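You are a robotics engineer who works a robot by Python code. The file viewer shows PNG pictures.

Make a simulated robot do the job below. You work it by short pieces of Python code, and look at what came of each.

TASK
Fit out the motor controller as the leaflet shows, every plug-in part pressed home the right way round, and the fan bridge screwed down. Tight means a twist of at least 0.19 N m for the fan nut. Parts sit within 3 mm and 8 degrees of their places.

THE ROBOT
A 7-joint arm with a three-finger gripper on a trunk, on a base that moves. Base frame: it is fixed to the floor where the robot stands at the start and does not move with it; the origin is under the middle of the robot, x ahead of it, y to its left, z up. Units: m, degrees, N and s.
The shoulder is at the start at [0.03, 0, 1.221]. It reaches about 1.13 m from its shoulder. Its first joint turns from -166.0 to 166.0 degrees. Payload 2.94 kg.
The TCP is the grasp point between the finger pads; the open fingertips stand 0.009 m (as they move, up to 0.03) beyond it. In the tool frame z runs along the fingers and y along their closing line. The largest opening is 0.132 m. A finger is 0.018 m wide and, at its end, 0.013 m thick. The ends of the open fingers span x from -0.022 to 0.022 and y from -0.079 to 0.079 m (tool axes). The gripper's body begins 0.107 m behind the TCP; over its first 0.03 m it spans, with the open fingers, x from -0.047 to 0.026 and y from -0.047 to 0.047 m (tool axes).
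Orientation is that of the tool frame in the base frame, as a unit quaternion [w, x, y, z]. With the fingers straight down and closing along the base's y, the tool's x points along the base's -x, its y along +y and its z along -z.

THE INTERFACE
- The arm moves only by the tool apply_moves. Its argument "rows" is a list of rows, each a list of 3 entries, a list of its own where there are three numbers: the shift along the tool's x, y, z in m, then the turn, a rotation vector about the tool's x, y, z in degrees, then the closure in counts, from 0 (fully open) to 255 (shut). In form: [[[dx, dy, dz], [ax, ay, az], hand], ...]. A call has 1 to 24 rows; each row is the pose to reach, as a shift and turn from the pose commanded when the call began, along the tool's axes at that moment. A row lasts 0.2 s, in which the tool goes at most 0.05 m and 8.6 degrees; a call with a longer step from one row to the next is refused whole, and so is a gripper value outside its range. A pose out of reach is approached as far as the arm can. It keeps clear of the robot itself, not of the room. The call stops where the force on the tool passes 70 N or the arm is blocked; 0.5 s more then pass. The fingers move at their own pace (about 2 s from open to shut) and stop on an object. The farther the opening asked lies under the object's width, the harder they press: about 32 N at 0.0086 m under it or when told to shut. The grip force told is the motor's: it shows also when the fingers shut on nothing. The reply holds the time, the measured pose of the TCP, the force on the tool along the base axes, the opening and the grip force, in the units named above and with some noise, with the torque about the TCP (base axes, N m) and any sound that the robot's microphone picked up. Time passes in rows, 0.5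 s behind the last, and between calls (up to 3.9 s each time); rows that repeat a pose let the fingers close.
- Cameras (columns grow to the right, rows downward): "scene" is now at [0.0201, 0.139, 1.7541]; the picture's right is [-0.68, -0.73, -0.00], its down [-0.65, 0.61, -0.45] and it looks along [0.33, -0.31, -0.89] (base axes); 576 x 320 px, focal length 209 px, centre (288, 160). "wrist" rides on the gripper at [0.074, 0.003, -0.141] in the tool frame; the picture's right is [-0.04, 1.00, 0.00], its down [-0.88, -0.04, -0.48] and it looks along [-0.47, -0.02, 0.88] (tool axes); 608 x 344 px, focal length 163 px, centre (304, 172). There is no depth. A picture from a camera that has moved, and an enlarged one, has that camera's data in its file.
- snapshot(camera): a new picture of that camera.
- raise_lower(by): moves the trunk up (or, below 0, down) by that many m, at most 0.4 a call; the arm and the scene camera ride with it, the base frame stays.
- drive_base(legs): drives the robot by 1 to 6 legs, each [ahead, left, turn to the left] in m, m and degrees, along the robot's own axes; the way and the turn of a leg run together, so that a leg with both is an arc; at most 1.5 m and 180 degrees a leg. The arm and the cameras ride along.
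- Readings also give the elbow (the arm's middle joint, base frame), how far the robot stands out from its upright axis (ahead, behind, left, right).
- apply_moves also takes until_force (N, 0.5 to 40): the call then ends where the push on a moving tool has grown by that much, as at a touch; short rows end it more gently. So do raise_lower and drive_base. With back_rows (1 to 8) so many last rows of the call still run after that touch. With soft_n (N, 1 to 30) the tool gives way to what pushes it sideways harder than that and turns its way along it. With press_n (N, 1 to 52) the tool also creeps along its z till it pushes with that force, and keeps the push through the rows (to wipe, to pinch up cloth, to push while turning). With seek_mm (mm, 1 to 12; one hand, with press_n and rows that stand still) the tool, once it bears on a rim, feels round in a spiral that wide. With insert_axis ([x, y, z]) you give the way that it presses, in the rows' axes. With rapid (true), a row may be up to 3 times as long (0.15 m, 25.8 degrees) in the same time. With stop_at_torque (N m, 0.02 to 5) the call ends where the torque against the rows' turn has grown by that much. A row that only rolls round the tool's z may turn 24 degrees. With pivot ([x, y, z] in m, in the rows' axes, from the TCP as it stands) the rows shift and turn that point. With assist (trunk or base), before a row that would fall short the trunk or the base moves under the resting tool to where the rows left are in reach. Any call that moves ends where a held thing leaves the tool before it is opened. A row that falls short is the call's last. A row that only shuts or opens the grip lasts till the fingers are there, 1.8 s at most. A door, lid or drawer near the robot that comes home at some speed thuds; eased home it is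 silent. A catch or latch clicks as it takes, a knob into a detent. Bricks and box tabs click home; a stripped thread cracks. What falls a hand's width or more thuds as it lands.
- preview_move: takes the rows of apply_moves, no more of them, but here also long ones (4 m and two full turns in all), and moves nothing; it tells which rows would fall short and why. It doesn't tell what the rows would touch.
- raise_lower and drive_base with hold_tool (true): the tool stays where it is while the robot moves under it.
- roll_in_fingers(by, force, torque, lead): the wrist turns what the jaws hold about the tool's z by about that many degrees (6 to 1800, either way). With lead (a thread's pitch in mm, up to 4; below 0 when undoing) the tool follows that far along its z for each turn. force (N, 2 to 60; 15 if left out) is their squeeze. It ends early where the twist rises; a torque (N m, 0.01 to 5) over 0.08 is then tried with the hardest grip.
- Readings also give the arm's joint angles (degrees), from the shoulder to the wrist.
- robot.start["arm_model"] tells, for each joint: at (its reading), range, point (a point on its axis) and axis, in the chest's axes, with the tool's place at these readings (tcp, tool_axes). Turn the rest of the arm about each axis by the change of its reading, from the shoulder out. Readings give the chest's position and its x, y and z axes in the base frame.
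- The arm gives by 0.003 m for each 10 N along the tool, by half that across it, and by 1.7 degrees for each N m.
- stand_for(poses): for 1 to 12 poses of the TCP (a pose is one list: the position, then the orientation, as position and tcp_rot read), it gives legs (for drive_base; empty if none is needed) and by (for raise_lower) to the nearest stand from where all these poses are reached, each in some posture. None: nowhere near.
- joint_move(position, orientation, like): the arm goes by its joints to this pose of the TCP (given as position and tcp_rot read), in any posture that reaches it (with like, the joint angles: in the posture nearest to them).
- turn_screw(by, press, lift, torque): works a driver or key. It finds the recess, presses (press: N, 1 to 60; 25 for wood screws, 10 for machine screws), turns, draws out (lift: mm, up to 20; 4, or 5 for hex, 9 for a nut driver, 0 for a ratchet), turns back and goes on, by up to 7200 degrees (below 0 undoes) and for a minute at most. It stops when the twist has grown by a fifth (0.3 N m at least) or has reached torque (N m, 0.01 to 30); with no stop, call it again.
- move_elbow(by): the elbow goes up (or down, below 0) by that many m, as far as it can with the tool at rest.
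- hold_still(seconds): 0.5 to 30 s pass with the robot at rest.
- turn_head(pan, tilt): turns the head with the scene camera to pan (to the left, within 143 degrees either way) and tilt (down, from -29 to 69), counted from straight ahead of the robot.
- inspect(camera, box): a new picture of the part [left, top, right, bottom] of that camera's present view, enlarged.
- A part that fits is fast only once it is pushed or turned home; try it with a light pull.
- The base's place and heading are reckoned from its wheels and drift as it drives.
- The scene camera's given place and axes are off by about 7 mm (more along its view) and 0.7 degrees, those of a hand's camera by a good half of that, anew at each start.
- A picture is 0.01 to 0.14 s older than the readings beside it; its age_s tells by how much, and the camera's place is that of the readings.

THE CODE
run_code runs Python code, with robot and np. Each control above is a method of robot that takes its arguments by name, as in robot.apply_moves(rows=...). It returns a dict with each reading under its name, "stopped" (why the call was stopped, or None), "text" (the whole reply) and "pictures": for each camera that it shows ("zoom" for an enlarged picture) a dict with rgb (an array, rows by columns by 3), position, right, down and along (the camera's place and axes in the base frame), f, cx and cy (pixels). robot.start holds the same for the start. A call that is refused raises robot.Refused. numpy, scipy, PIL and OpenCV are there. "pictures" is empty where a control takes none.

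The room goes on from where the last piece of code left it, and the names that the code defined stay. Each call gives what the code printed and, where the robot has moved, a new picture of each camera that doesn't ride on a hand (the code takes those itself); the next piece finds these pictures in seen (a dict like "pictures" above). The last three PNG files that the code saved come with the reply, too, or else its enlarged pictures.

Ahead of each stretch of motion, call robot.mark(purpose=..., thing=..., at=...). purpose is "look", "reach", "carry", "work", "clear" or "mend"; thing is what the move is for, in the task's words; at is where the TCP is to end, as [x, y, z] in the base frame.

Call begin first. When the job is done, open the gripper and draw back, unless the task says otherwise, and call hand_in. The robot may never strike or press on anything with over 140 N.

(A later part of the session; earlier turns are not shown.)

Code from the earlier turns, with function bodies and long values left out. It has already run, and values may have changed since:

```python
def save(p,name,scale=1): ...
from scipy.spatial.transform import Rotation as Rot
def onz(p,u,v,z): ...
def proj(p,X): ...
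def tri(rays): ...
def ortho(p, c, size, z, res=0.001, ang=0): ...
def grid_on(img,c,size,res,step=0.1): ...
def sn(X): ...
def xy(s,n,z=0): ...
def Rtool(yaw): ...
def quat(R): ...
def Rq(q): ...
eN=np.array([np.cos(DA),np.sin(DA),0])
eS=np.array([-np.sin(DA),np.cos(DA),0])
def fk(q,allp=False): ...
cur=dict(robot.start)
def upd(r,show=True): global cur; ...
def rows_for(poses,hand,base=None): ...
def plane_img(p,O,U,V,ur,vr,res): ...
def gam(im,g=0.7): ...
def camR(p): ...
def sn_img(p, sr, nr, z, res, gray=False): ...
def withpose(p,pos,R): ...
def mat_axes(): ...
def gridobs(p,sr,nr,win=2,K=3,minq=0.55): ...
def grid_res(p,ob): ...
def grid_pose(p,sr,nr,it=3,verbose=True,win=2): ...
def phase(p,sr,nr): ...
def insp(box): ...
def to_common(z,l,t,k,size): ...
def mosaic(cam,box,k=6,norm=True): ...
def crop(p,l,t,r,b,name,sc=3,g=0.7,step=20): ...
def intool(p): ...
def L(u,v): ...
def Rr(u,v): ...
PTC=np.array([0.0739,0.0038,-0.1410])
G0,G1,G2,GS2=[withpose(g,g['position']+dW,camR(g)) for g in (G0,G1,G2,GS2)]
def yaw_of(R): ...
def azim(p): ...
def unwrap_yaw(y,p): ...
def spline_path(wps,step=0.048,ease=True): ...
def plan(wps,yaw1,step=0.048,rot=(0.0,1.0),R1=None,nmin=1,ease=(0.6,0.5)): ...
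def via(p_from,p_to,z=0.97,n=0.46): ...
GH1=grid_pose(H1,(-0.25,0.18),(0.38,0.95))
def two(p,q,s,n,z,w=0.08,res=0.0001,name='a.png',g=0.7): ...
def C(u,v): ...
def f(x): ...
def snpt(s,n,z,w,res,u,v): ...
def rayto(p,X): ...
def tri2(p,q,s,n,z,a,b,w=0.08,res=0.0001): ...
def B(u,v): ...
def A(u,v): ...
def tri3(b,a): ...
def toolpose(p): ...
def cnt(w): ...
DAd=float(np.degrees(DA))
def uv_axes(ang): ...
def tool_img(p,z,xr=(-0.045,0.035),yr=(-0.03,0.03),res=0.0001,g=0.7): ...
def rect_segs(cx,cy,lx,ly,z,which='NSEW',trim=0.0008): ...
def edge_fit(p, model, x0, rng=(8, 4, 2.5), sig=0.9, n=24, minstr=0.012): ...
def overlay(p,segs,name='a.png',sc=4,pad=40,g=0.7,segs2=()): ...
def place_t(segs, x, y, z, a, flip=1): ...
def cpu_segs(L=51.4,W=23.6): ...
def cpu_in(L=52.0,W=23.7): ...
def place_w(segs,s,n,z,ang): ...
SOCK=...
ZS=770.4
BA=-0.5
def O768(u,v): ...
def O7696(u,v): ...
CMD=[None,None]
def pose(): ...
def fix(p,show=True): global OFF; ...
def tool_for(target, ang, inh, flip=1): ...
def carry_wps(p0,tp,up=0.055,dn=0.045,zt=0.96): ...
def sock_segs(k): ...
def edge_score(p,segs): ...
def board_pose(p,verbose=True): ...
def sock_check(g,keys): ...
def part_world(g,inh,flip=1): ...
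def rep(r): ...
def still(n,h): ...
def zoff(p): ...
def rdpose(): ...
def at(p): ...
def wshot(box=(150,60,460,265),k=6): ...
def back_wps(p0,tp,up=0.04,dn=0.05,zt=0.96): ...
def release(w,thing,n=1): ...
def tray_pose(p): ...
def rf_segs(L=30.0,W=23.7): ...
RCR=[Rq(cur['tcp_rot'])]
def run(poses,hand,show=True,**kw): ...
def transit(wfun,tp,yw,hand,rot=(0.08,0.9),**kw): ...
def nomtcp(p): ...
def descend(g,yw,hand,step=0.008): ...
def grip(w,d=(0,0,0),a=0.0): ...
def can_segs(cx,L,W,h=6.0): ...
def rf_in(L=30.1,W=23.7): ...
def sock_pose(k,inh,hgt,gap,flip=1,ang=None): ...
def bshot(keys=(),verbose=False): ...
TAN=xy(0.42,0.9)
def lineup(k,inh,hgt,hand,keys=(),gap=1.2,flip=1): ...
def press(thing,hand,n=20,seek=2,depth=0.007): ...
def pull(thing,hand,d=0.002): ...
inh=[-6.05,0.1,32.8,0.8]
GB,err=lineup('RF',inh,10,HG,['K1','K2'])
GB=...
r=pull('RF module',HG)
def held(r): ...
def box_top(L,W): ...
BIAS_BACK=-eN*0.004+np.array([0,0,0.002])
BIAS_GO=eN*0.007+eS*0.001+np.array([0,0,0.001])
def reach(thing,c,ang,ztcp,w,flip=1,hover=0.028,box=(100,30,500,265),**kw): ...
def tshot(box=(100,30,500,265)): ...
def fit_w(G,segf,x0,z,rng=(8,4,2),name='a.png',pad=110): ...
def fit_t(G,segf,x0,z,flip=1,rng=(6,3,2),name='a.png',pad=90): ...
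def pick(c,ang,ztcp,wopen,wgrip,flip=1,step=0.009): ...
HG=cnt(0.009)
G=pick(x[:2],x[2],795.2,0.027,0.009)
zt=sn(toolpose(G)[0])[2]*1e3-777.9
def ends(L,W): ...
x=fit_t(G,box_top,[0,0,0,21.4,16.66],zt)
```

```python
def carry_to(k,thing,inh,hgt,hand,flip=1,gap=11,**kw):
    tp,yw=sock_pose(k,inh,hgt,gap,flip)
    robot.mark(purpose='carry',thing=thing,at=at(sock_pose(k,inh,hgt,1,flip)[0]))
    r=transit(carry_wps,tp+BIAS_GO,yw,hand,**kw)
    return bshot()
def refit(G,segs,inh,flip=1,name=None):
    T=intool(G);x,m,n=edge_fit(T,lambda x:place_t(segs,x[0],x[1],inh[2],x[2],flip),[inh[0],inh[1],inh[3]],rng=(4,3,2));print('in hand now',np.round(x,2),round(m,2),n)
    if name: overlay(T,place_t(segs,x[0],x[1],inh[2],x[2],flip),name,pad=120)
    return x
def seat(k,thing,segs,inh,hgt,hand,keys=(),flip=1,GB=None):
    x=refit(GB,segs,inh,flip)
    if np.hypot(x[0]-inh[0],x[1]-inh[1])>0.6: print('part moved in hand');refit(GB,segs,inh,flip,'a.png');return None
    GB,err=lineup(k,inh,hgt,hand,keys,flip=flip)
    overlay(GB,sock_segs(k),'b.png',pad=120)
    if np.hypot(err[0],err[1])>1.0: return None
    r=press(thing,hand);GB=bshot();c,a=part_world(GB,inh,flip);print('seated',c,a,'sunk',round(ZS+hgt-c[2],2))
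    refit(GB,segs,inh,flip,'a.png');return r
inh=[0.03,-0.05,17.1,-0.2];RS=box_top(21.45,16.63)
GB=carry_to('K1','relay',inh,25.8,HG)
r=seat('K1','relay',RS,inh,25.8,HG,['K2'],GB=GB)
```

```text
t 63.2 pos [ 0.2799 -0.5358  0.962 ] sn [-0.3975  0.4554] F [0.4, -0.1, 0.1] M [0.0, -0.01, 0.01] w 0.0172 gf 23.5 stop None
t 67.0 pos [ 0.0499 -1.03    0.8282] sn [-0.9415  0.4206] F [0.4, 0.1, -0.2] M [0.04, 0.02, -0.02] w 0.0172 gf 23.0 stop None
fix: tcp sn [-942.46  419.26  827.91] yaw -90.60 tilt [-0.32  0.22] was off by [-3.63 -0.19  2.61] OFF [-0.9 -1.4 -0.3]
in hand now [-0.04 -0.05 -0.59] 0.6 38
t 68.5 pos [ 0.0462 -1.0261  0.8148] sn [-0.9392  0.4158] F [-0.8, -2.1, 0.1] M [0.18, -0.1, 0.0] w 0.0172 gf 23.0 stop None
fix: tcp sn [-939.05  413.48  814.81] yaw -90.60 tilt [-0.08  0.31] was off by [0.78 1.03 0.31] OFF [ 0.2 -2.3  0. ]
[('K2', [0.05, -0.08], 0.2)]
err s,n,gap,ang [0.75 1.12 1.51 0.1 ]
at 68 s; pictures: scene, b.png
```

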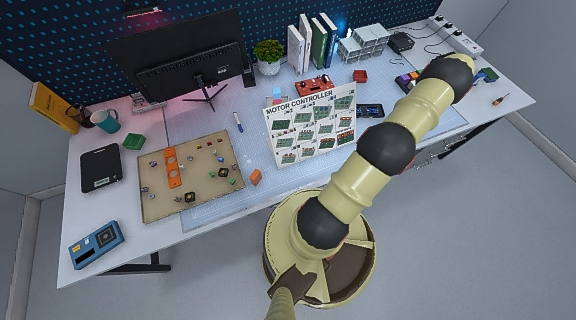

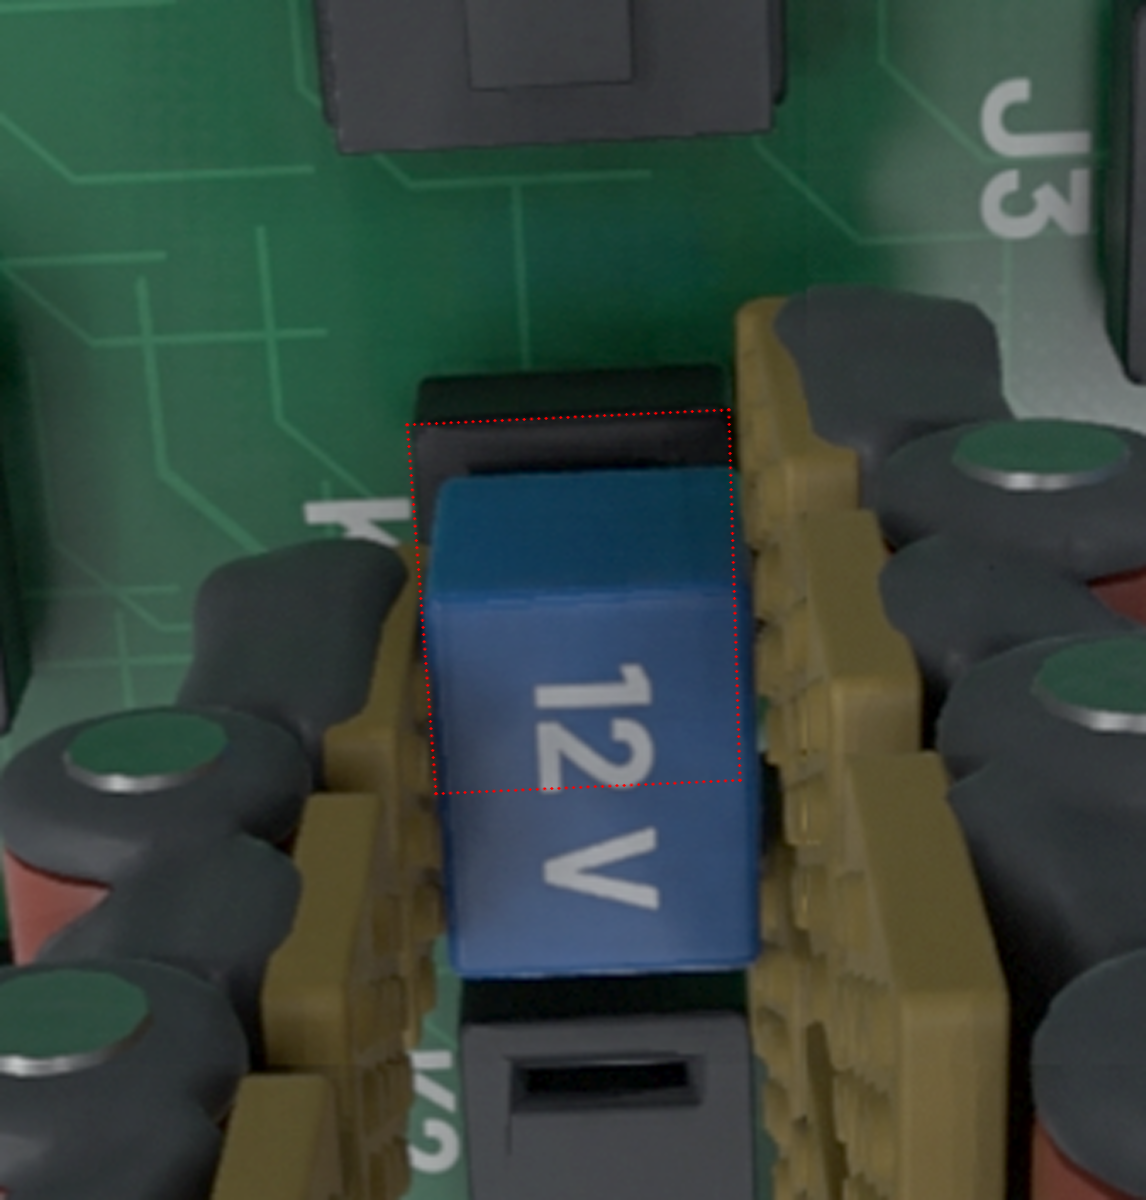

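```python
def errs(GB,k,inh,hgt,flip=1):
    c,a=part_world(GB,inh,flip);err=np.array([c[0]-SOCK[k][0],c[1]-SOCK[k][1],c[2]-hgt-ZS,a-BA]);print('err s,n,gap,ang',np.round(err,2));return err
GB=bshot();err=errs(GB,'K1',inh,25.8)
print(robot.snapshot(camera='wrist')['pictures']['wrist']['age_s']);save(GB,'a.png',0.4)
```

```text
fix: tcp sn [-939.06  413.47  814.82] yaw -90.60 tilt [-0.08  0.31] was off by [-0.01 -0.01  0.  ] OFF [ 0.2 -2.3  0. ]
err s,n,gap,ang [0.75 1.12 1.52 0.1 ]
0.032
at 68 s; pictures: a.png
```

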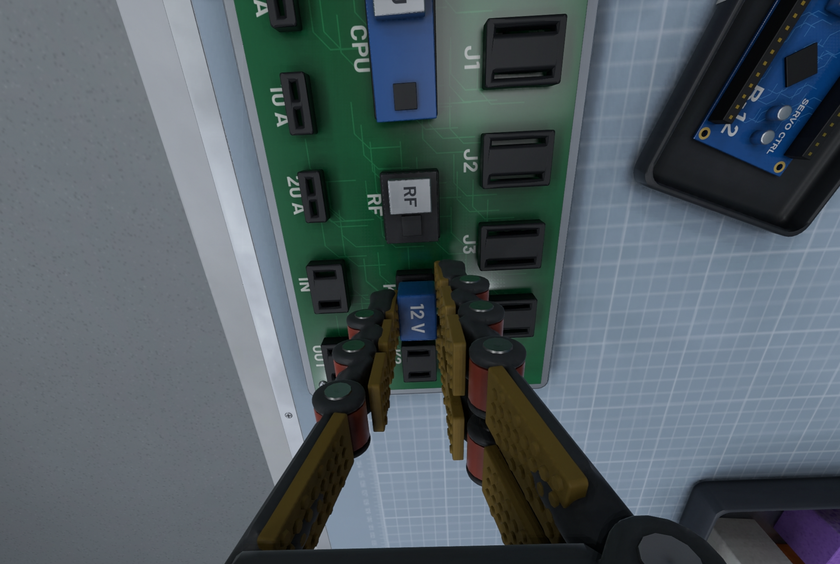

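```python
r=press('relay',HG,seek=3);GB=bshot();err=errs(GB,'K1',inh,25.8);refit(GB,RS,inh,1,'a.png')
```

```text
t 71.8 pos [ 0.0444 -1.0255  0.807 ] sn [-0.9393  0.4139] F [-0.9, 0.3, 3.5] M [0.14, -0.09, 0.02] w 0.0172 gf 23.2 stop stopped in row 6: it sank and bears again, or is held from two sides; the commanded pose is now the measured one
  >> mean force: [-0.68, 0.56, 7.78] | the tool went since the first touch: [0.0001, 0.0001, -0.0054] | heard: snap | stopped in row 6: it sank and bears again, or is held from two sides; the commanded pose is now the measured one
fix: tcp sn [-939.26  413.11  806.59] yaw -90.78 tilt [-0.6  -0.39] was off by [ 0.55  1.15 -0.62] OFF [ 0.1 -0.8 -0.4]
err s,n,gap,ang [ 0.4   0.55 -6.71 -0.08]
in hand now [-0.01 -0.1  -0.39] 0.65 35
at 72 s; pictures: scene, a.png
```

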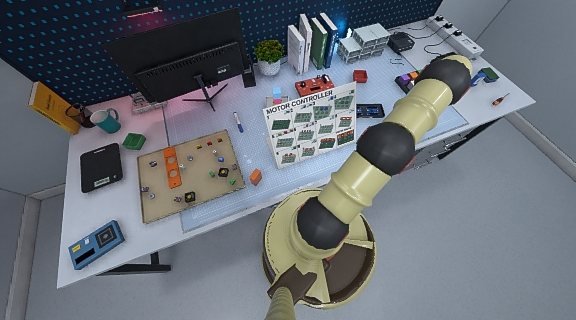

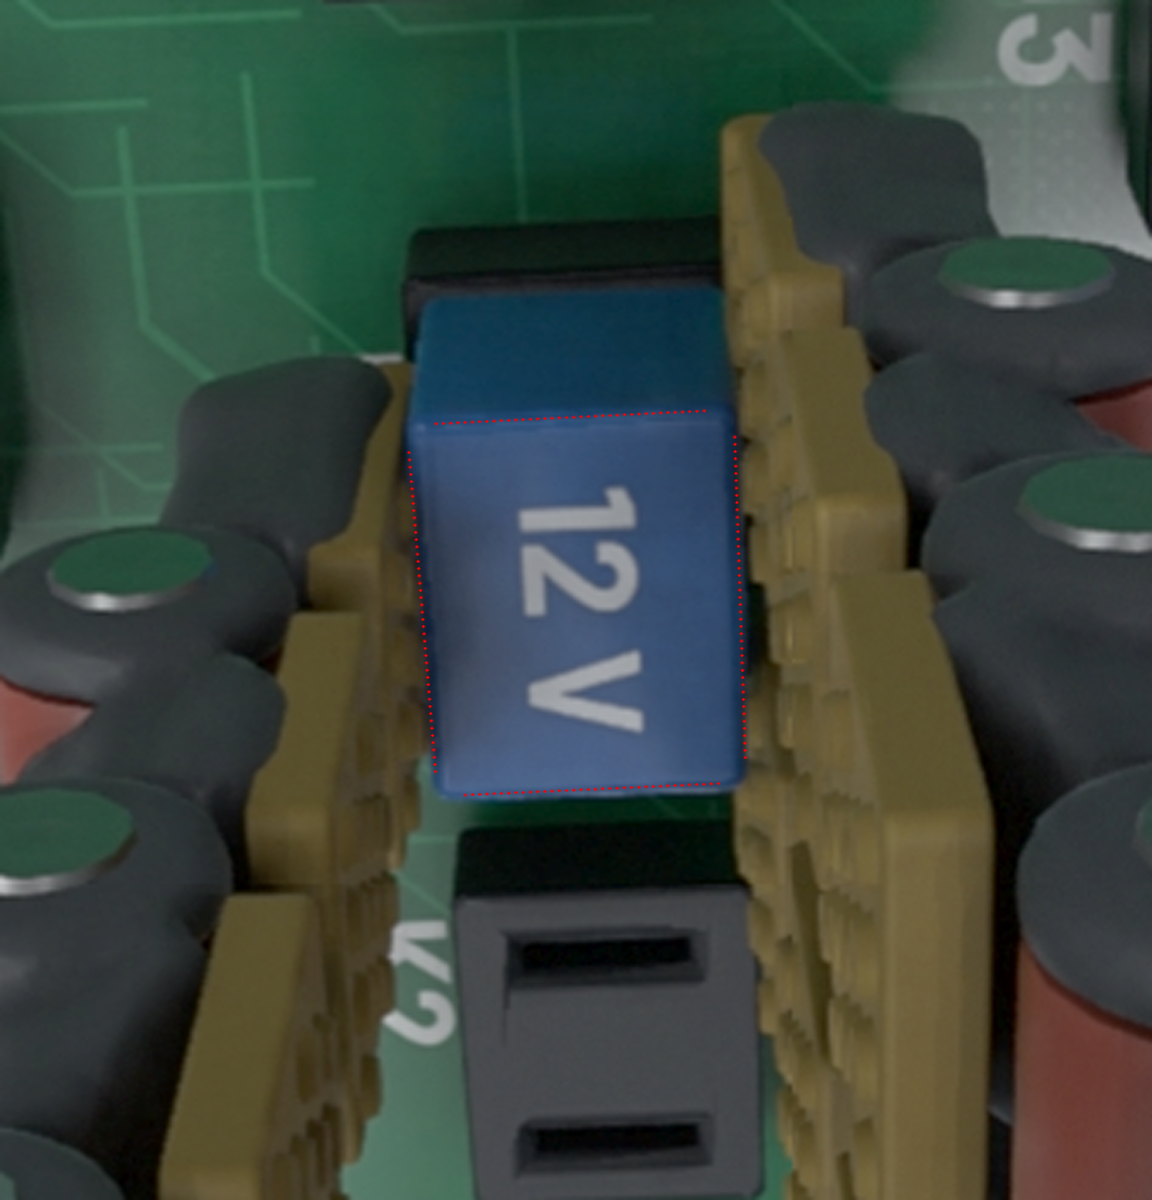

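```python
def pull(thing,hand,F=4.5):
    d=float(np.clip((cur['contact_force'][2]+F)*0.00038,0.0015,0.004))
    p0,R=pose();robot.mark(purpose='work',thing=thing,at=at(p0+[0,0,d]))
    return run([(p0+[0,0,d/2],R)]+[(p0+[0,0,d],R)]*2,hand)
def from_scene(u,v,z):
    o,d=rayto(GS2,xy(0.40-u*0.00032,0.80-v*0.00032,0.762));return sn(o+d*(z*1e-3-o[2])/d[2])[:2]*1e3
r=pull('relay',HG)
if held(r):
    release(0.026,'relay')
    c=from_scene(1285,649,777.9);print(c)
    G=reach('relay',c,155,795.2,0.026)
    x=fit_w(G,box_top,[*c,155,21.4,16.6],777.9)
```

```text
t 72.5 pos [ 0.0444 -1.0254  0.807 ] sn [-0.9392  0.4138] F [0.5, -0.1, -6.5] M [0.0, -0.01, -0.02] w 0.0172 gf 22.8 stop None
t 74.3 pos [ 0.0454 -1.0243  0.8061] sn [-0.9378  0.4144] F [0.5, -0.5, -0.1] M [-0.02, -0.02, 0.02] w 0.026 gf 0.1 stop None
  >> mean force: [0.06, 0.31, -0.29]
[-13.281  582.5135]
t 80.2 pos [ 0.5311 -0.2188  0.8203] sn [-0.0109  0.5743] F [-0.4, -0.4, 0.1] M [0.02, 0.02, 0.03] w 0.026 gf 0.0 stop None
n 676 mad 0.075 dpos mm [0.3536 0.8763 0.7327] drot(cam) deg [ 0.0926  0.1233 -0.102 ] sd [0.0496 0.0848 0.0367]
fix: tcp sn [-12.16 576.88 821.13] yaw 65.24 tilt [-0.31  0.14] was off by [ 1.12 -1.63 -4.07] OFF [-1.2  2.6  0.8]
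fit [-12.52 582.19 150.27  20.64  16.7 ] 0.0 36
at 80 s; pictures: scene, a.png
```

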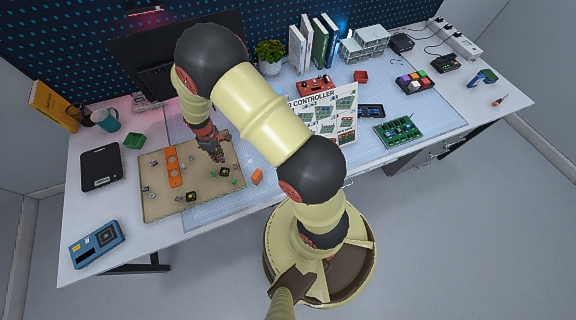

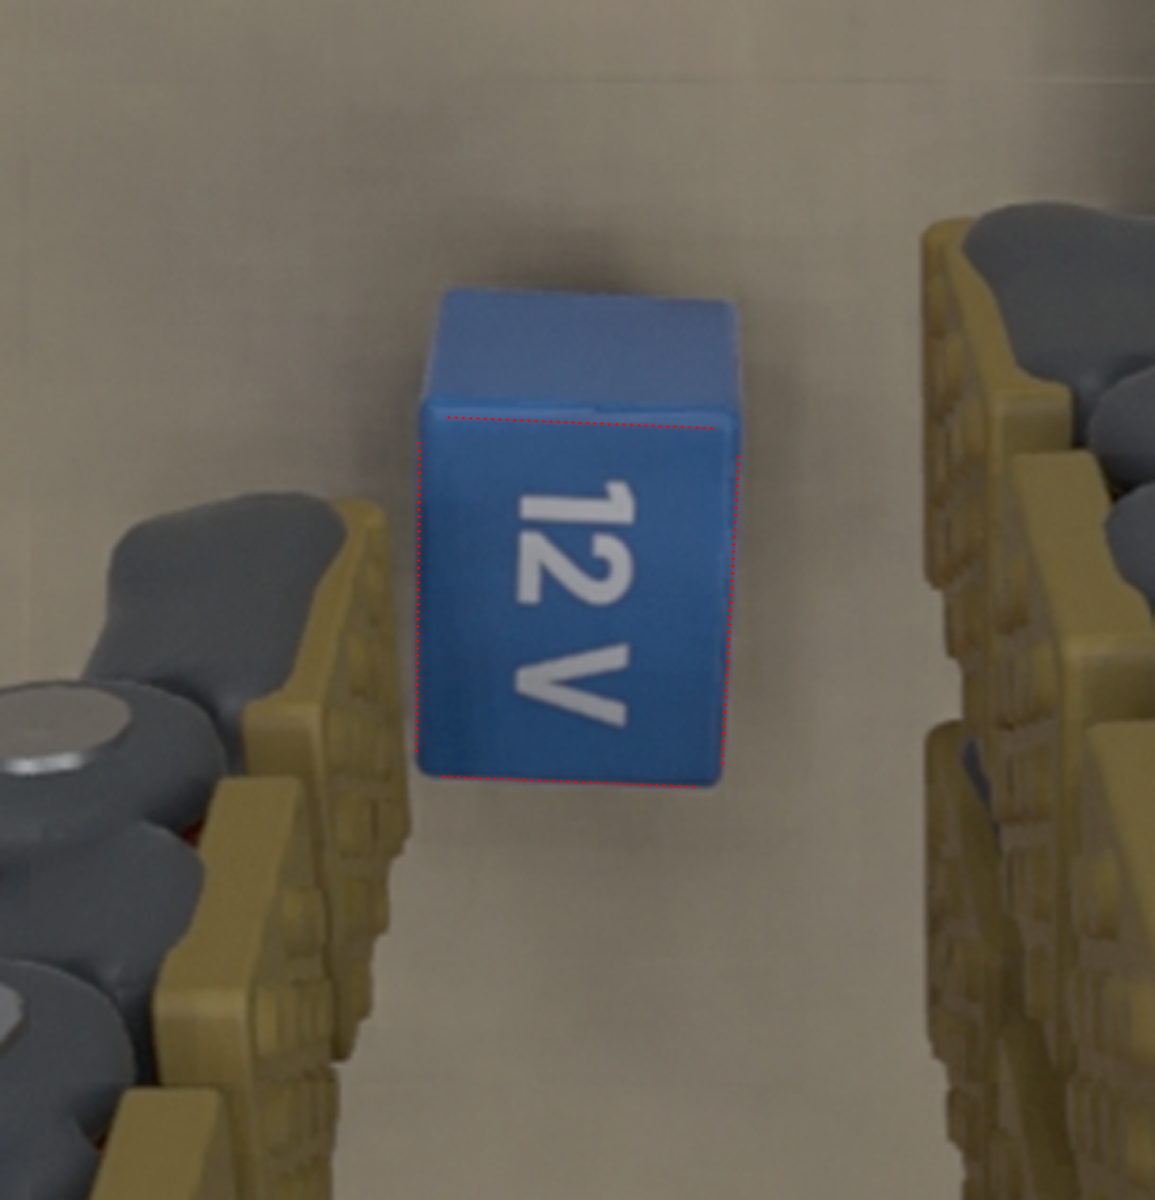

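```python
def relay_segs(h=19.3): return rect_segs(0,0,0.02145,0.01665,0,'NSE',trim=0.0015)+rect_segs(0,0,0.02145,0.01665,-h*1e-3,'W',trim=0.0015)
x=fit_w(G,relay_segs,[-12.9,582.0,150.3,19.3],777.9,name=None)
G=pick(x[:2],x[2],795.2,0.026,0.009)
zt=sn(toolpose(G)[0])[2]*1e3-777.9;print(zt)
x=fit_t(G,relay_segs,[0,0,0,19.3],zt)
```

```text
fit [-12.88 581.98 150.11  19.43] 0.2 35
t 82.6 pos [ 0.5348 -0.2211  0.7955] sn [-0.0117  0.5786] F [0.5, 0.2, 0.3] M [0.01, -0.01, -0.02] w 0.017 gf 23.4 stop None
  >> mean force: [-0.31, -0.03, 0.06]
n 474 mad 0.075 dpos mm [0.1564 1.1036 0.1568] drot(cam) deg [-0.1397  0.0044  0.0255] sd [0.0684 0.1136 0.0591]
fix: tcp sn [-12.35 581.54 794.88] yaw 60.18 tilt [-0.2   0.04] was off by [ 0.52 -0.44 -0.32] OFF [-0.6  3.  -0.6]
16.98112602566505
in tool [-0.29 -0.01  0.07 19.64] 0.07 39
at 83 s; pictures: scene, a.png
```

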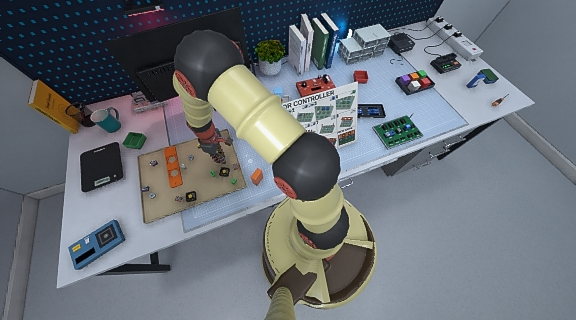

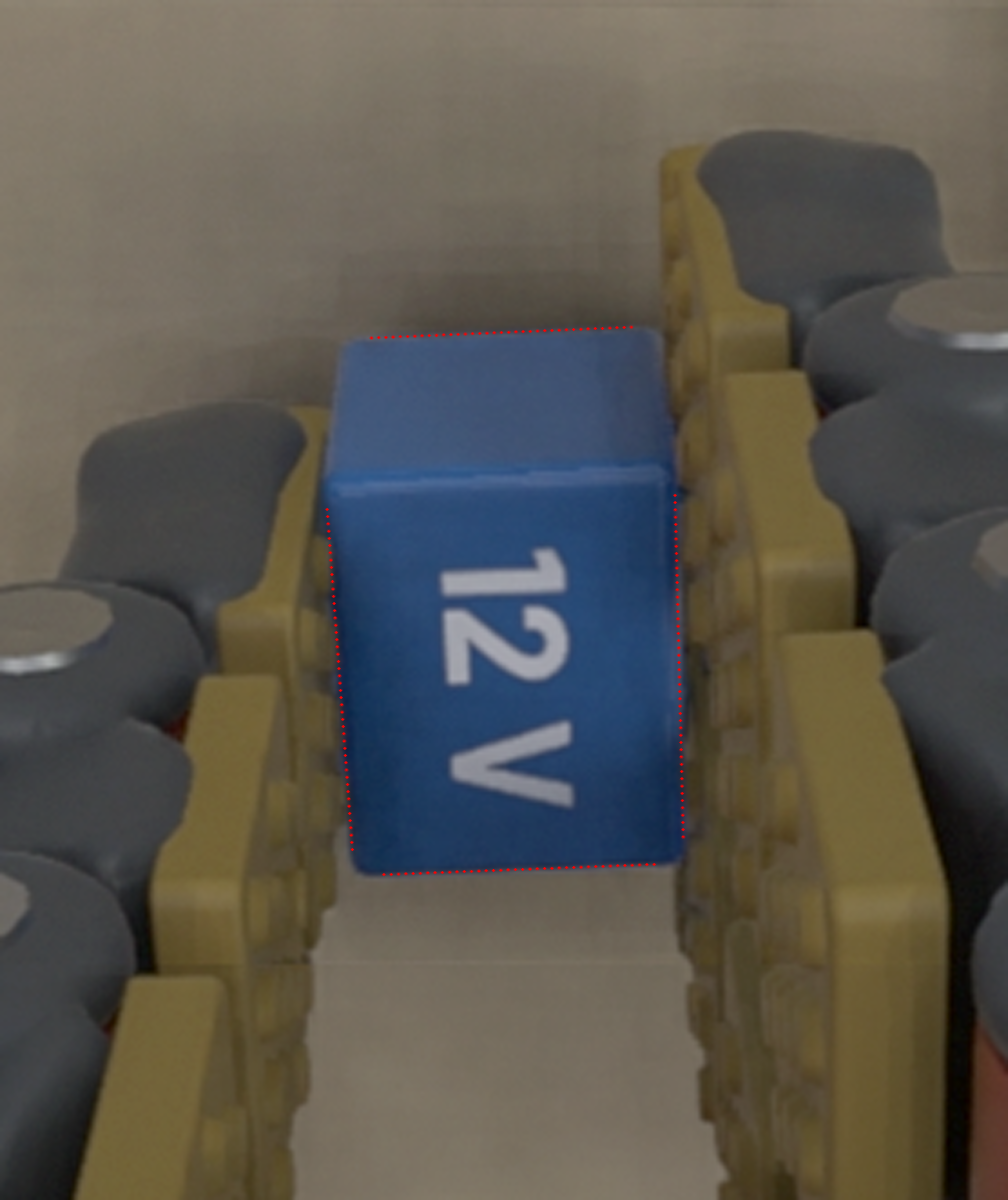

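```python
def carry_to(k,thing,inh,hgt,hand,flip=1,gap=11,bias=0.003,**kw):
    tp,yw=sock_pose(k,inh,hgt,gap,flip)
    robot.mark(purpose='carry',thing=thing,at=at(sock_pose(k,inh,hgt,1,flip)[0]))
    r=transit(carry_wps,tp+eN*bias+eS*0.002,yw,hand,**kw)
    return bshot()
def seat(k,thing,segs,inh,hgt,hand,keys=(),flip=1,GB=None):
    x=refit(GB,segs,inh,flip)
    if np.hypot(x[0]-inh[0],x[1]-inh[1])>0.6: print('part moved in hand');refit(GB,segs,inh,flip,'a.png');return None
    GB,err=lineup(k,inh,hgt,hand,keys,flip=flip)
    overlay(GB,sock_segs(k),'b.png',pad=120)
    if np.hypot(err[0],err[1])>1.45: return None
    r=press(thing,hand,seek=3);GB=bshot();errs(GB,k,inh,hgt,flip)
    refit(GB,segs,inh,flip,'a.png');return r
inh=[-0.29,0.0,17.0,0.05];RS=relay_segs(19.5)
GB=carry_to('K2','relay',inh,25.8,HG,bias=0.001)
r=seat('K2','relay',RS,inh,25.8,HG,['OUT'],GB=GB)
```

```text
t 85.8 pos [ 0.2393 -0.625   0.9618] sn [-0.4954  0.45  ] F [0.8, 0.2, -0.1] M [0.0, 0.0, 0.02] w 0.017 gf 23.6 stop None
t 89.3 pos [ 0.0319 -1.0631  0.8288] sn [-0.9789  0.4159] F [-0.7, 0.3, -0.5] M [0.01, 0.03, 0.03] w 0.017 gf 23.3 stop None
fix: tcp sn [-979.26  414.74  827.84] yaw -90.10 tilt [-0.43  0.18] was off by [-1.75  1.63  3.64] OFF [-0.4 -1.2 -1. ]
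in hand now [-0.3  -0.07 -0.04] 0.25 39
t 90.4 pos [ 0.0313 -1.0625  0.8155] sn [-0.9786  0.4151] F [-1.0, -0.4, -0.2] M [0.01, -0.03, 0.0] w 0.017 gf 22.9 stop None
fix: tcp sn [-979.63  412.83  815.58] yaw -90.63 tilt [0.16 0.26] was off by [-0.12  0.73  1.18] OFF [-1.1 -2.3  0.1]
[('OUT', [0.01, 0.02], 0.03)]
err s,n,gap,ang [-0.07  0.81  2.38 -0.18]
t 100.2 pos [ 0.032  -1.0658  0.8067] sn [-0.9814  0.417 ] F [-0.5, 1.4, 1.3] M [-0.01, -0.03, 0.03] w 0.017 gf 23.2 stop stopped in row 6: it sank and bears again, or is held from two sides; the commanded pose is now the measured one
  >> mean force: [-0.96, 1.36, 8.1] | the tool went since the first touch: [0.0012, -0.0018, -0.0051] | heard: snap | stopped in row 6: it sank and bears again, or is held from two sides; the commanded pose is now the measured one
fix: tcp sn [-981.14  414.21  806.95] yaw -89.95 tilt [ 2.02 -2.66] was off by [ 0.64 -0.63  0.  ] OFF [ 0.2 -2.8  0.2]
err s,n,gap,ang [-1.03  1.32 -6.23  0.5 ]
in hand now [-0.32 -0.07  0.39] 0.23 39
at 100 s; pictures: scene, b.png, a.png
```

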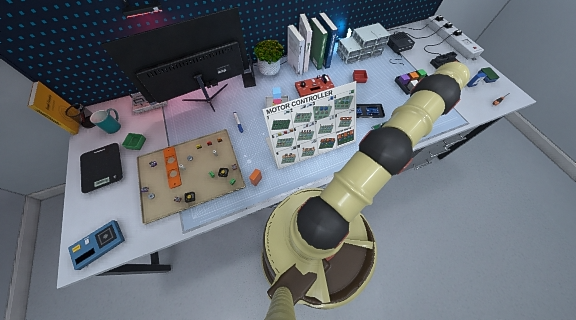

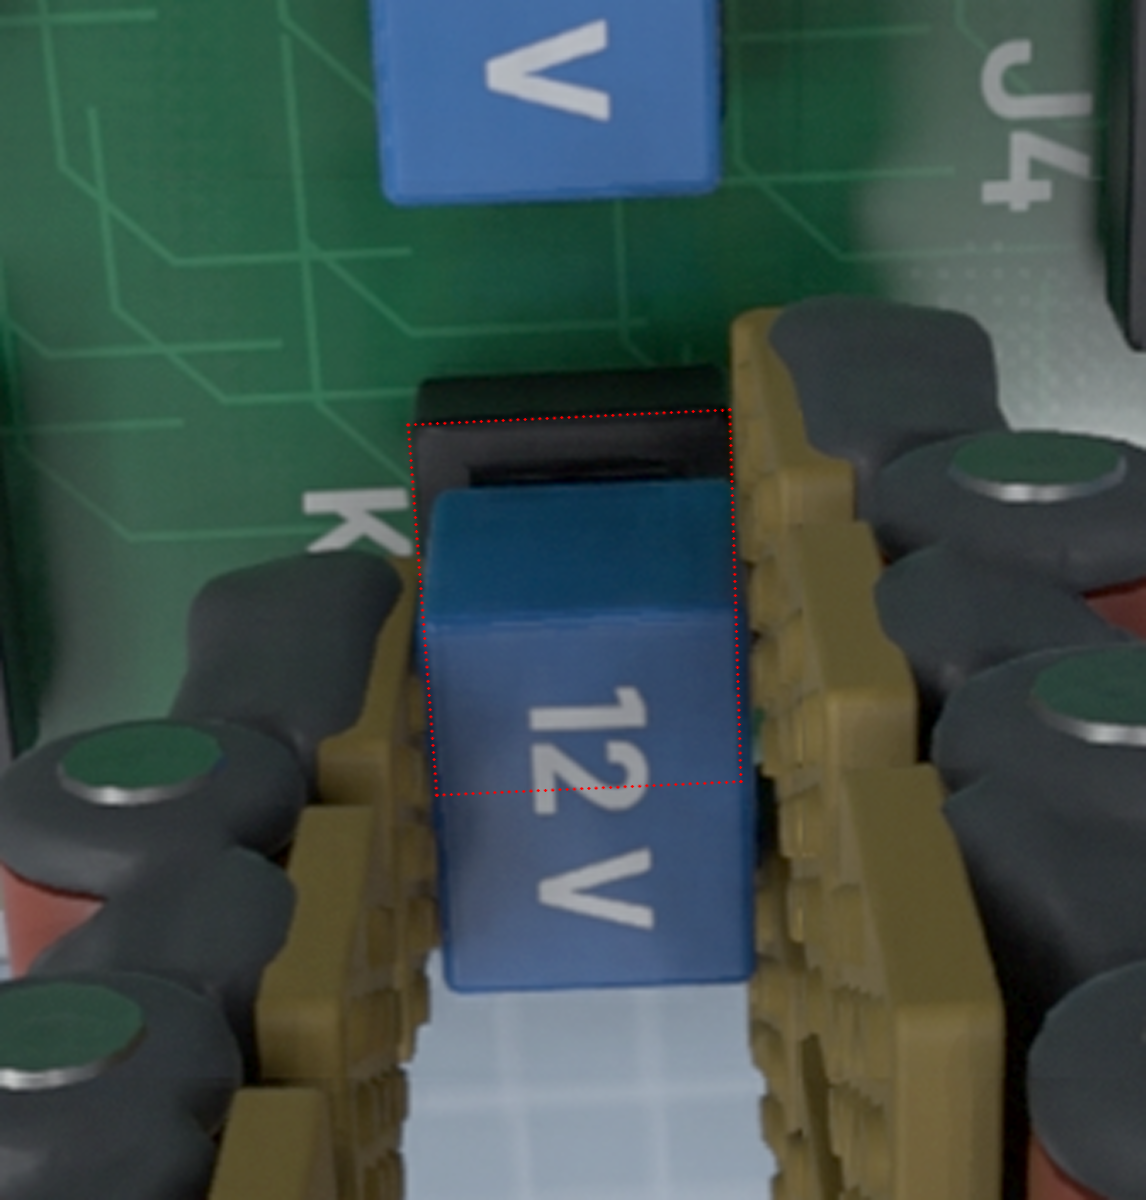

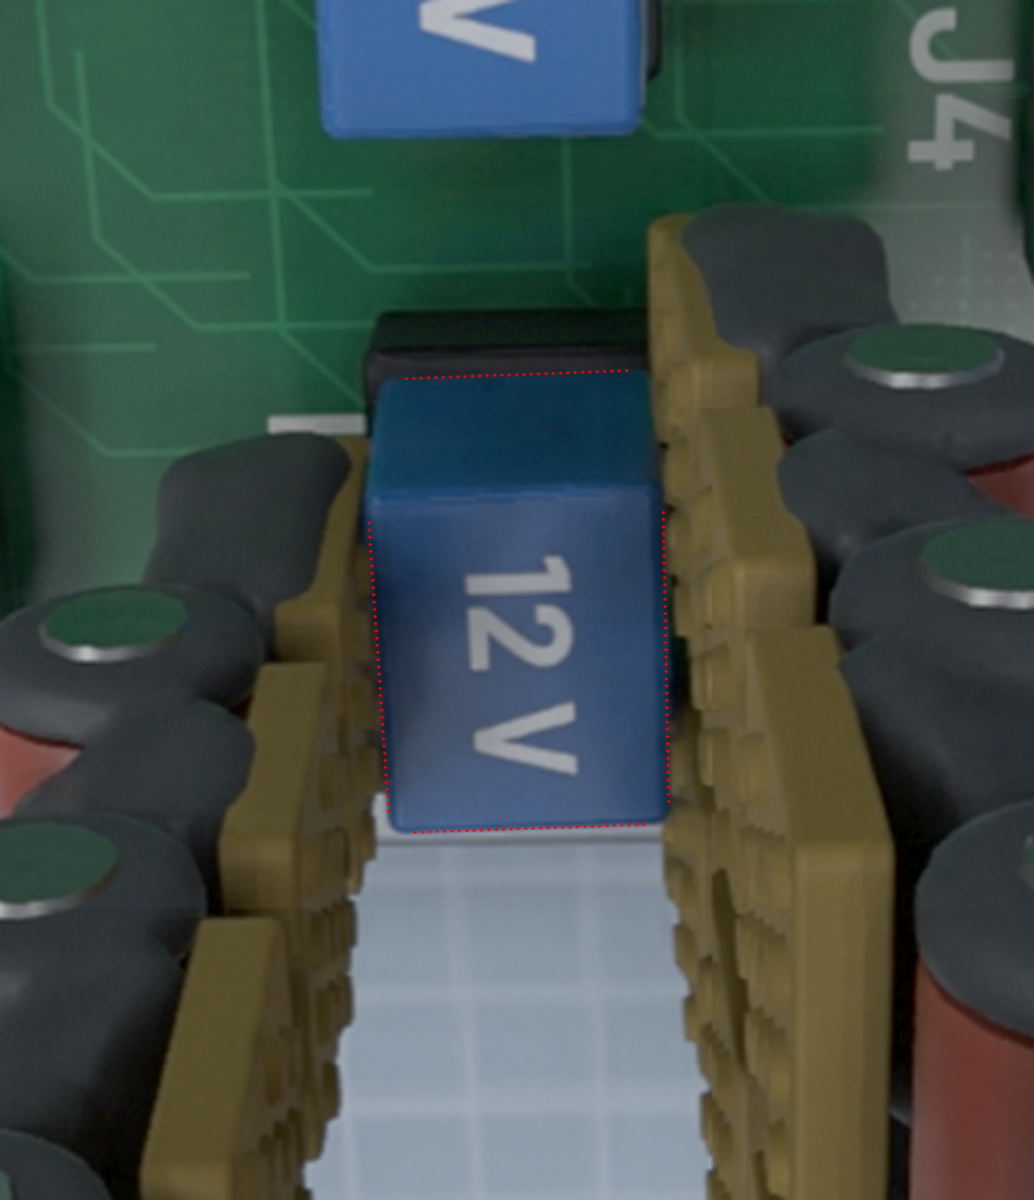

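```python
p0,R0=pose();piv=np.array([-0.0003,0,0.038]);R1=Rtool(DAd+BA-90)
foot=xy(SOCK['K2'][0]*1e-3,SOCK['K2'][1]*1e-3,0);foot[2]=(p0+R0@piv)[2];print(sn(p0+R0@piv)*1e3,SOCK['K2'])
p1=foot-R1@piv;rv=Rot.from_matrix(R0.T@R1).as_rotvec()
ps=[(p0+(p1-p0)*f,R0@Rot.from_rotvec(rv*f).as_matrix()) for f in (0.33,0.66,1,1,1)]
robot.mark(purpose='mend',thing='relay',at=at(p1))
r=run(ps,HG,press_n=14);GB=bshot();errs(GB,'K2',inh,25.8);refit(GB,RS,inh,1,'a.png');print(r['text'][-300:])
```

```text
[-980.1     412.4437  769.0017] (-979.8, 412.1, 23.7, 18.7)
t 101.3 pos [ 0.0297 -1.0622  0.8062] sn [-0.9789  0.4135] F [1.2, 4.2, 14.7] M [0.21, -0.06, 0.03] w 0.017 gf 22.7 stop None
  >> mean force: [2.3, 4.97, 14.26]
fix: tcp sn [-979.69  412.47  806.42] yaw -90.41 tilt [-0.13  0.03] was off by [-0.19  0.37 -0.58] OFF [-0.8 -1.   0.2]
err s,n,gap,ang [-0.22  0.38 -6.78  0.04]
in hand now [-0.36 -0.06  0.04] 0.23 39
z of: [140.0, -190.0]
trunk travel left (down, up): [-0.185, 0.355]
robot x, y, heading: [-0.0251, -0.2667, 0.1]
stands out: [0.27, 0.271, 0.27, 0.844]
chest position: [-0.0233, -0.2714, 1.1195]
chest axes: [[1.0, 0.0, -0.0009], [0.0, 1.0, 0.003], [0.0009, -0.003, 1.0]]
head pan, tilt: [-43.1, 62.9]
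at 101 s; pictures: scene, a.png
```

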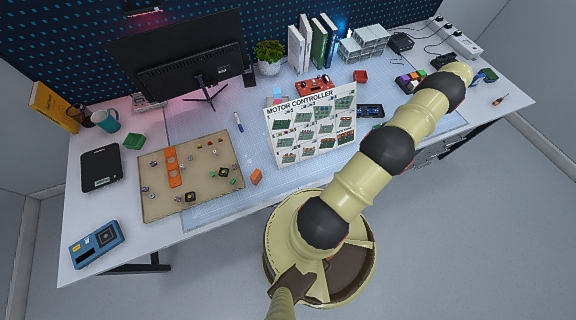

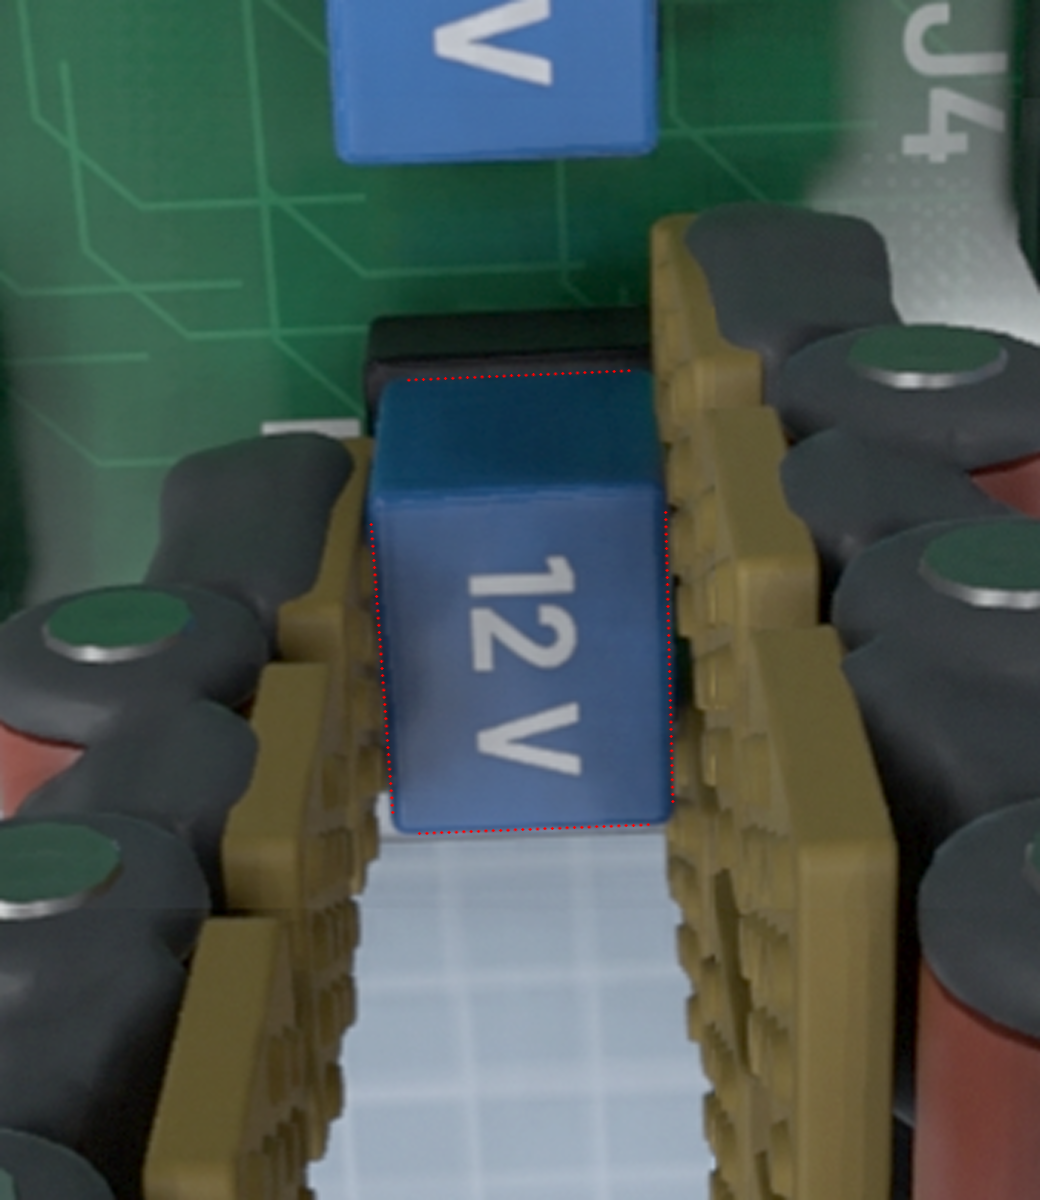

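```python
def pull(thing,hand,F=4.5):
    for k in range(2):
        d=float(np.clip((cur['contact_force'][2]+F)*(0.00031 if cur['contact_force'][2]>3 else 0.0004),0.001,0.008))
        p0,R=pose();robot.mark(purpose='work',thing=thing,at=at(p0+[0,0,d]))
        z0=cur['position'][2]
        r=run([(p0+[0,0,d/2],R)]+[(p0+[0,0,d],R)]*2,hand)
        if held(r) or r['position'][2]-z0>0.0017: break
    return r
r=pull('relay',HG)
if held(r):
    CMD[0]=rdpose()[0]+[0,0,0.0015]
    release(0.026,'relay')
    G=reach('terminal block',(-34.2,455.4),218,794.7,0.026,flip=-1)
    x=fit_w(G,box_top,[-34.2,455.4,218,23.6,15.6],774.7)
```

```text
t 102.0 pos [ 0.0297 -1.0622  0.8062] sn [-0.9789  0.4135] F [2.1, 2.7, 6.4] M [0.13, -0.09, -0.01] w 0.017 gf 23.2 stop None
t 102.7 pos [ 0.0297 -1.0621  0.8062] sn [-0.9788  0.4135] F [3.3, -1.3, -2.2] M [0.01, -0.12, -0.01] w 0.017 gf 23.2 stop None
t 103.7 pos [ 0.0284 -1.0627  0.8084] sn [-0.9798  0.4125] F [-0.4, -0.2, 0.4] M [-0.03, 0.01, 0.01] w 0.0261 gf 0.2 stop None
  >> mean force: [1.3, -0.5, -1.15]
t 109.8 pos [ 0.4066 -0.1928  0.8217] sn [-0.0319  0.4489] F [-1.1, -0.2, -0.5] M [0.02, 0.0, -0.03] w 0.0261 gf 0.0 stop None
n 569 mad 0.076 dpos mm [-0.0373  0.9454  0.4796] drot(cam) deg [-0.054   0.1426 -0.035 ] sd [0.0738 0.0887 0.1055]
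fix: tcp sn [-33.32 451.3  821.47] yaw -51.77 tilt [-0.2   0.06] was off by [ 0.88 -0.1  -3.23] OFF [-1.4  2.4 -0.2]
fit [-34.37 454.99 218.19  23.35  15.8 ] 0.19 36
at 110 s; pictures: scene, a.png
```

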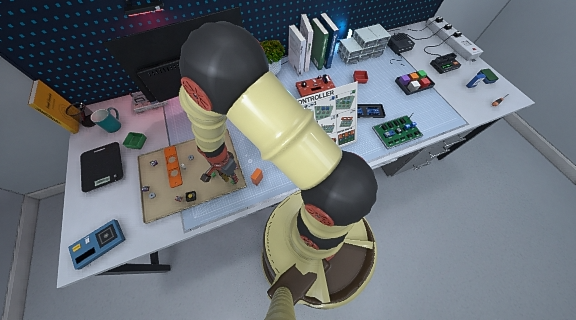

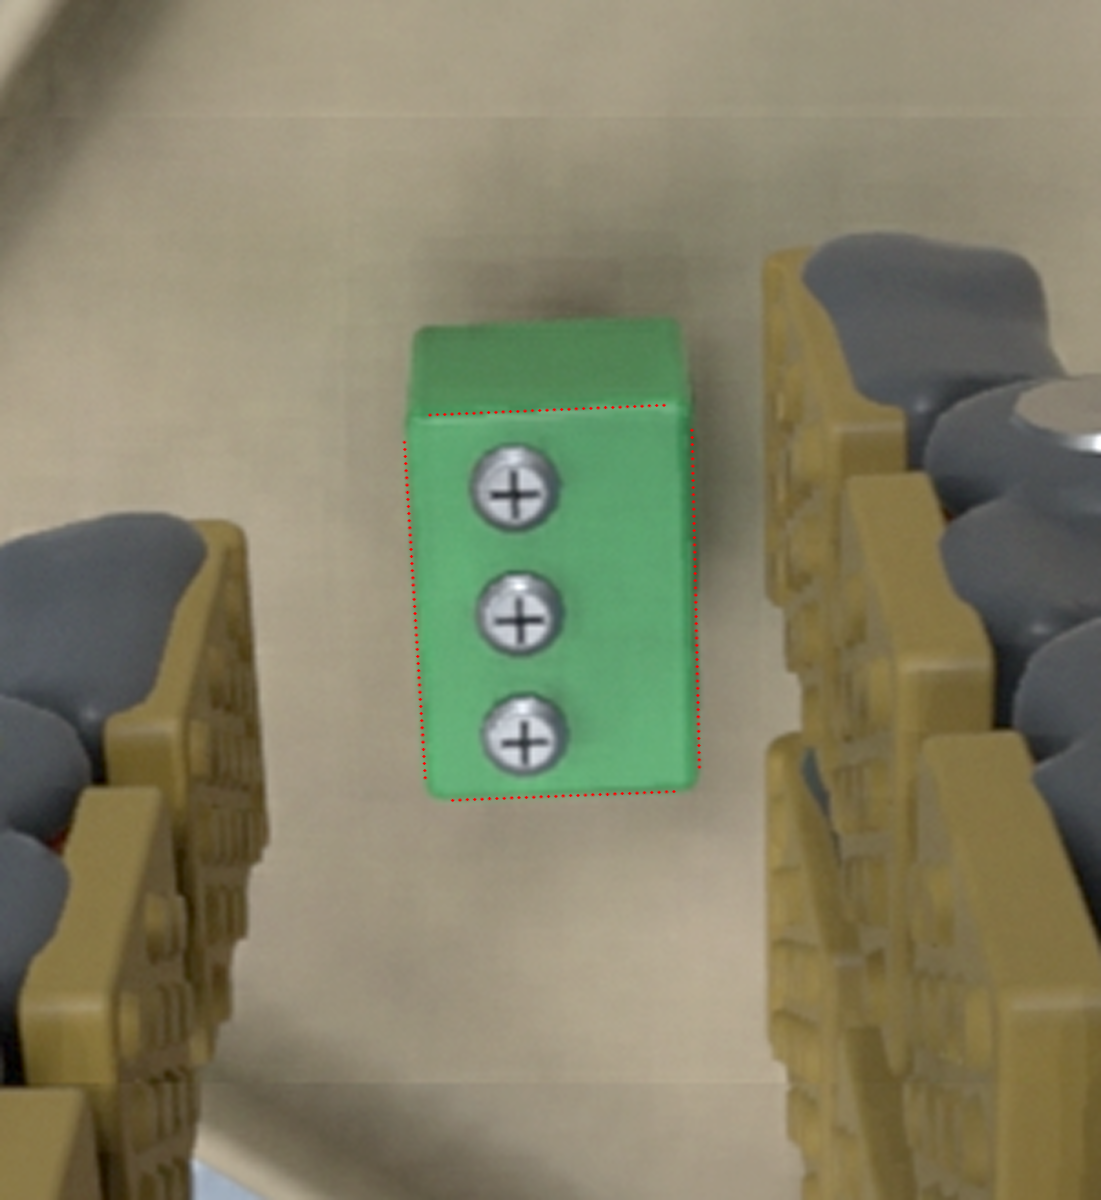

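```python
for z in (772.7,773.7,774.7):
    a=fit_w(GH1,lambda:box_top(0.0236,0.0157),[-34.2+(774.7-z)*-0.8,455.2-(774.7-z)*0.8,218],z,rng=(6,3,2),name='b.png' if z==773.7 else None) if 1 else None
def box_mm(L,W): return rect_segs(0,0,L*1e-3,W*1e-3,0,trim=0.0015)
for z in (772.7,773.7,774.7):
    print(z);fit_w(G,box_mm,[-34.4,455,218.2,23.4,15.8],z,rng=(6,3,2),name=None)
print(box_top(21.45,16.63)[0])
```

```text
fit [-36.24 454.68 292.2 ] 0.18 10
fit [-35.52 455.45 290.37] 0.12 10
fit [-34.   455.53 253.01] 0.38 8
772.7
fit [-34.24 454.87 218.44  21.6   15.98] 0.18 31
773.7
fit [-34.15 454.81 218.35  22.06  15.89] 0.28 30
774.7
fit [-34.38 454.99 218.18  23.36  15.8 ] 0.19 36
[[-0.0092  0.0083  0.    ]
 [ 0.0092  0.0083  0.    ]]
at 110 s; pictures: b.png
```

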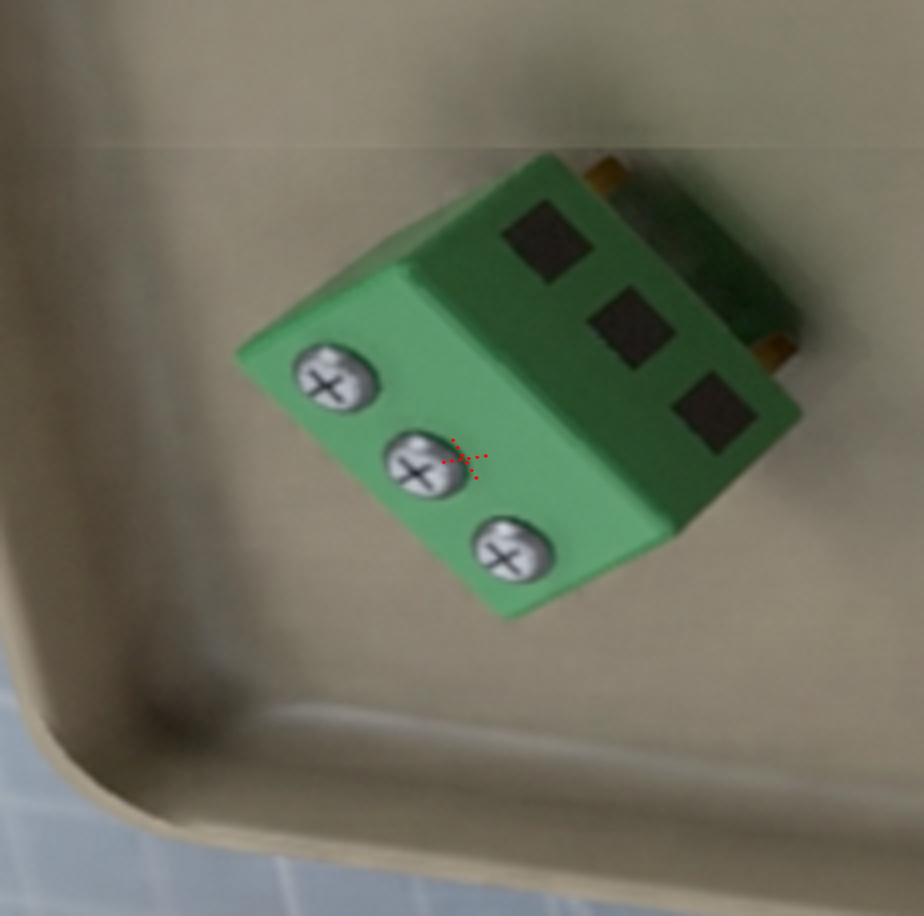

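```python
for z in (772.7,773.7,774.7):
    print(z)
    a=fit_w(GH1,lambda:box_top(23.5,15.8),[-34.0-(774.7-z)*0.8,455.6-(774.7-z)*0.8,218],z,rng=(8,4,2),name='b.png' if z==773.7 else None)
    o,d=rayto(G,xy(-0.03437,0.45499,0.7747));c=sn(o+d*(z*1e-3-o[2])/d[2])*1e3
    a=fit_w(G,lambda:box_top(23.5,15.8),[c[0],c[1],218.2],z,rng=(4,3,2),name=None)
```

```text
772.7
fit [-35.61 454.3  219.02] 0.33 28
fit [-35.08 455.45 218.48] 0.3 34
773.7
fit [-34.73 455.1  218.09] 0.5 28
fit [-34.71 455.23 218.28] 0.23 36
774.7
fit [-33.88 455.88 217.58] 0.45 28
fit [-34.34 454.97 218.15] 0.22 36
at 110 s; pictures: b.png
```

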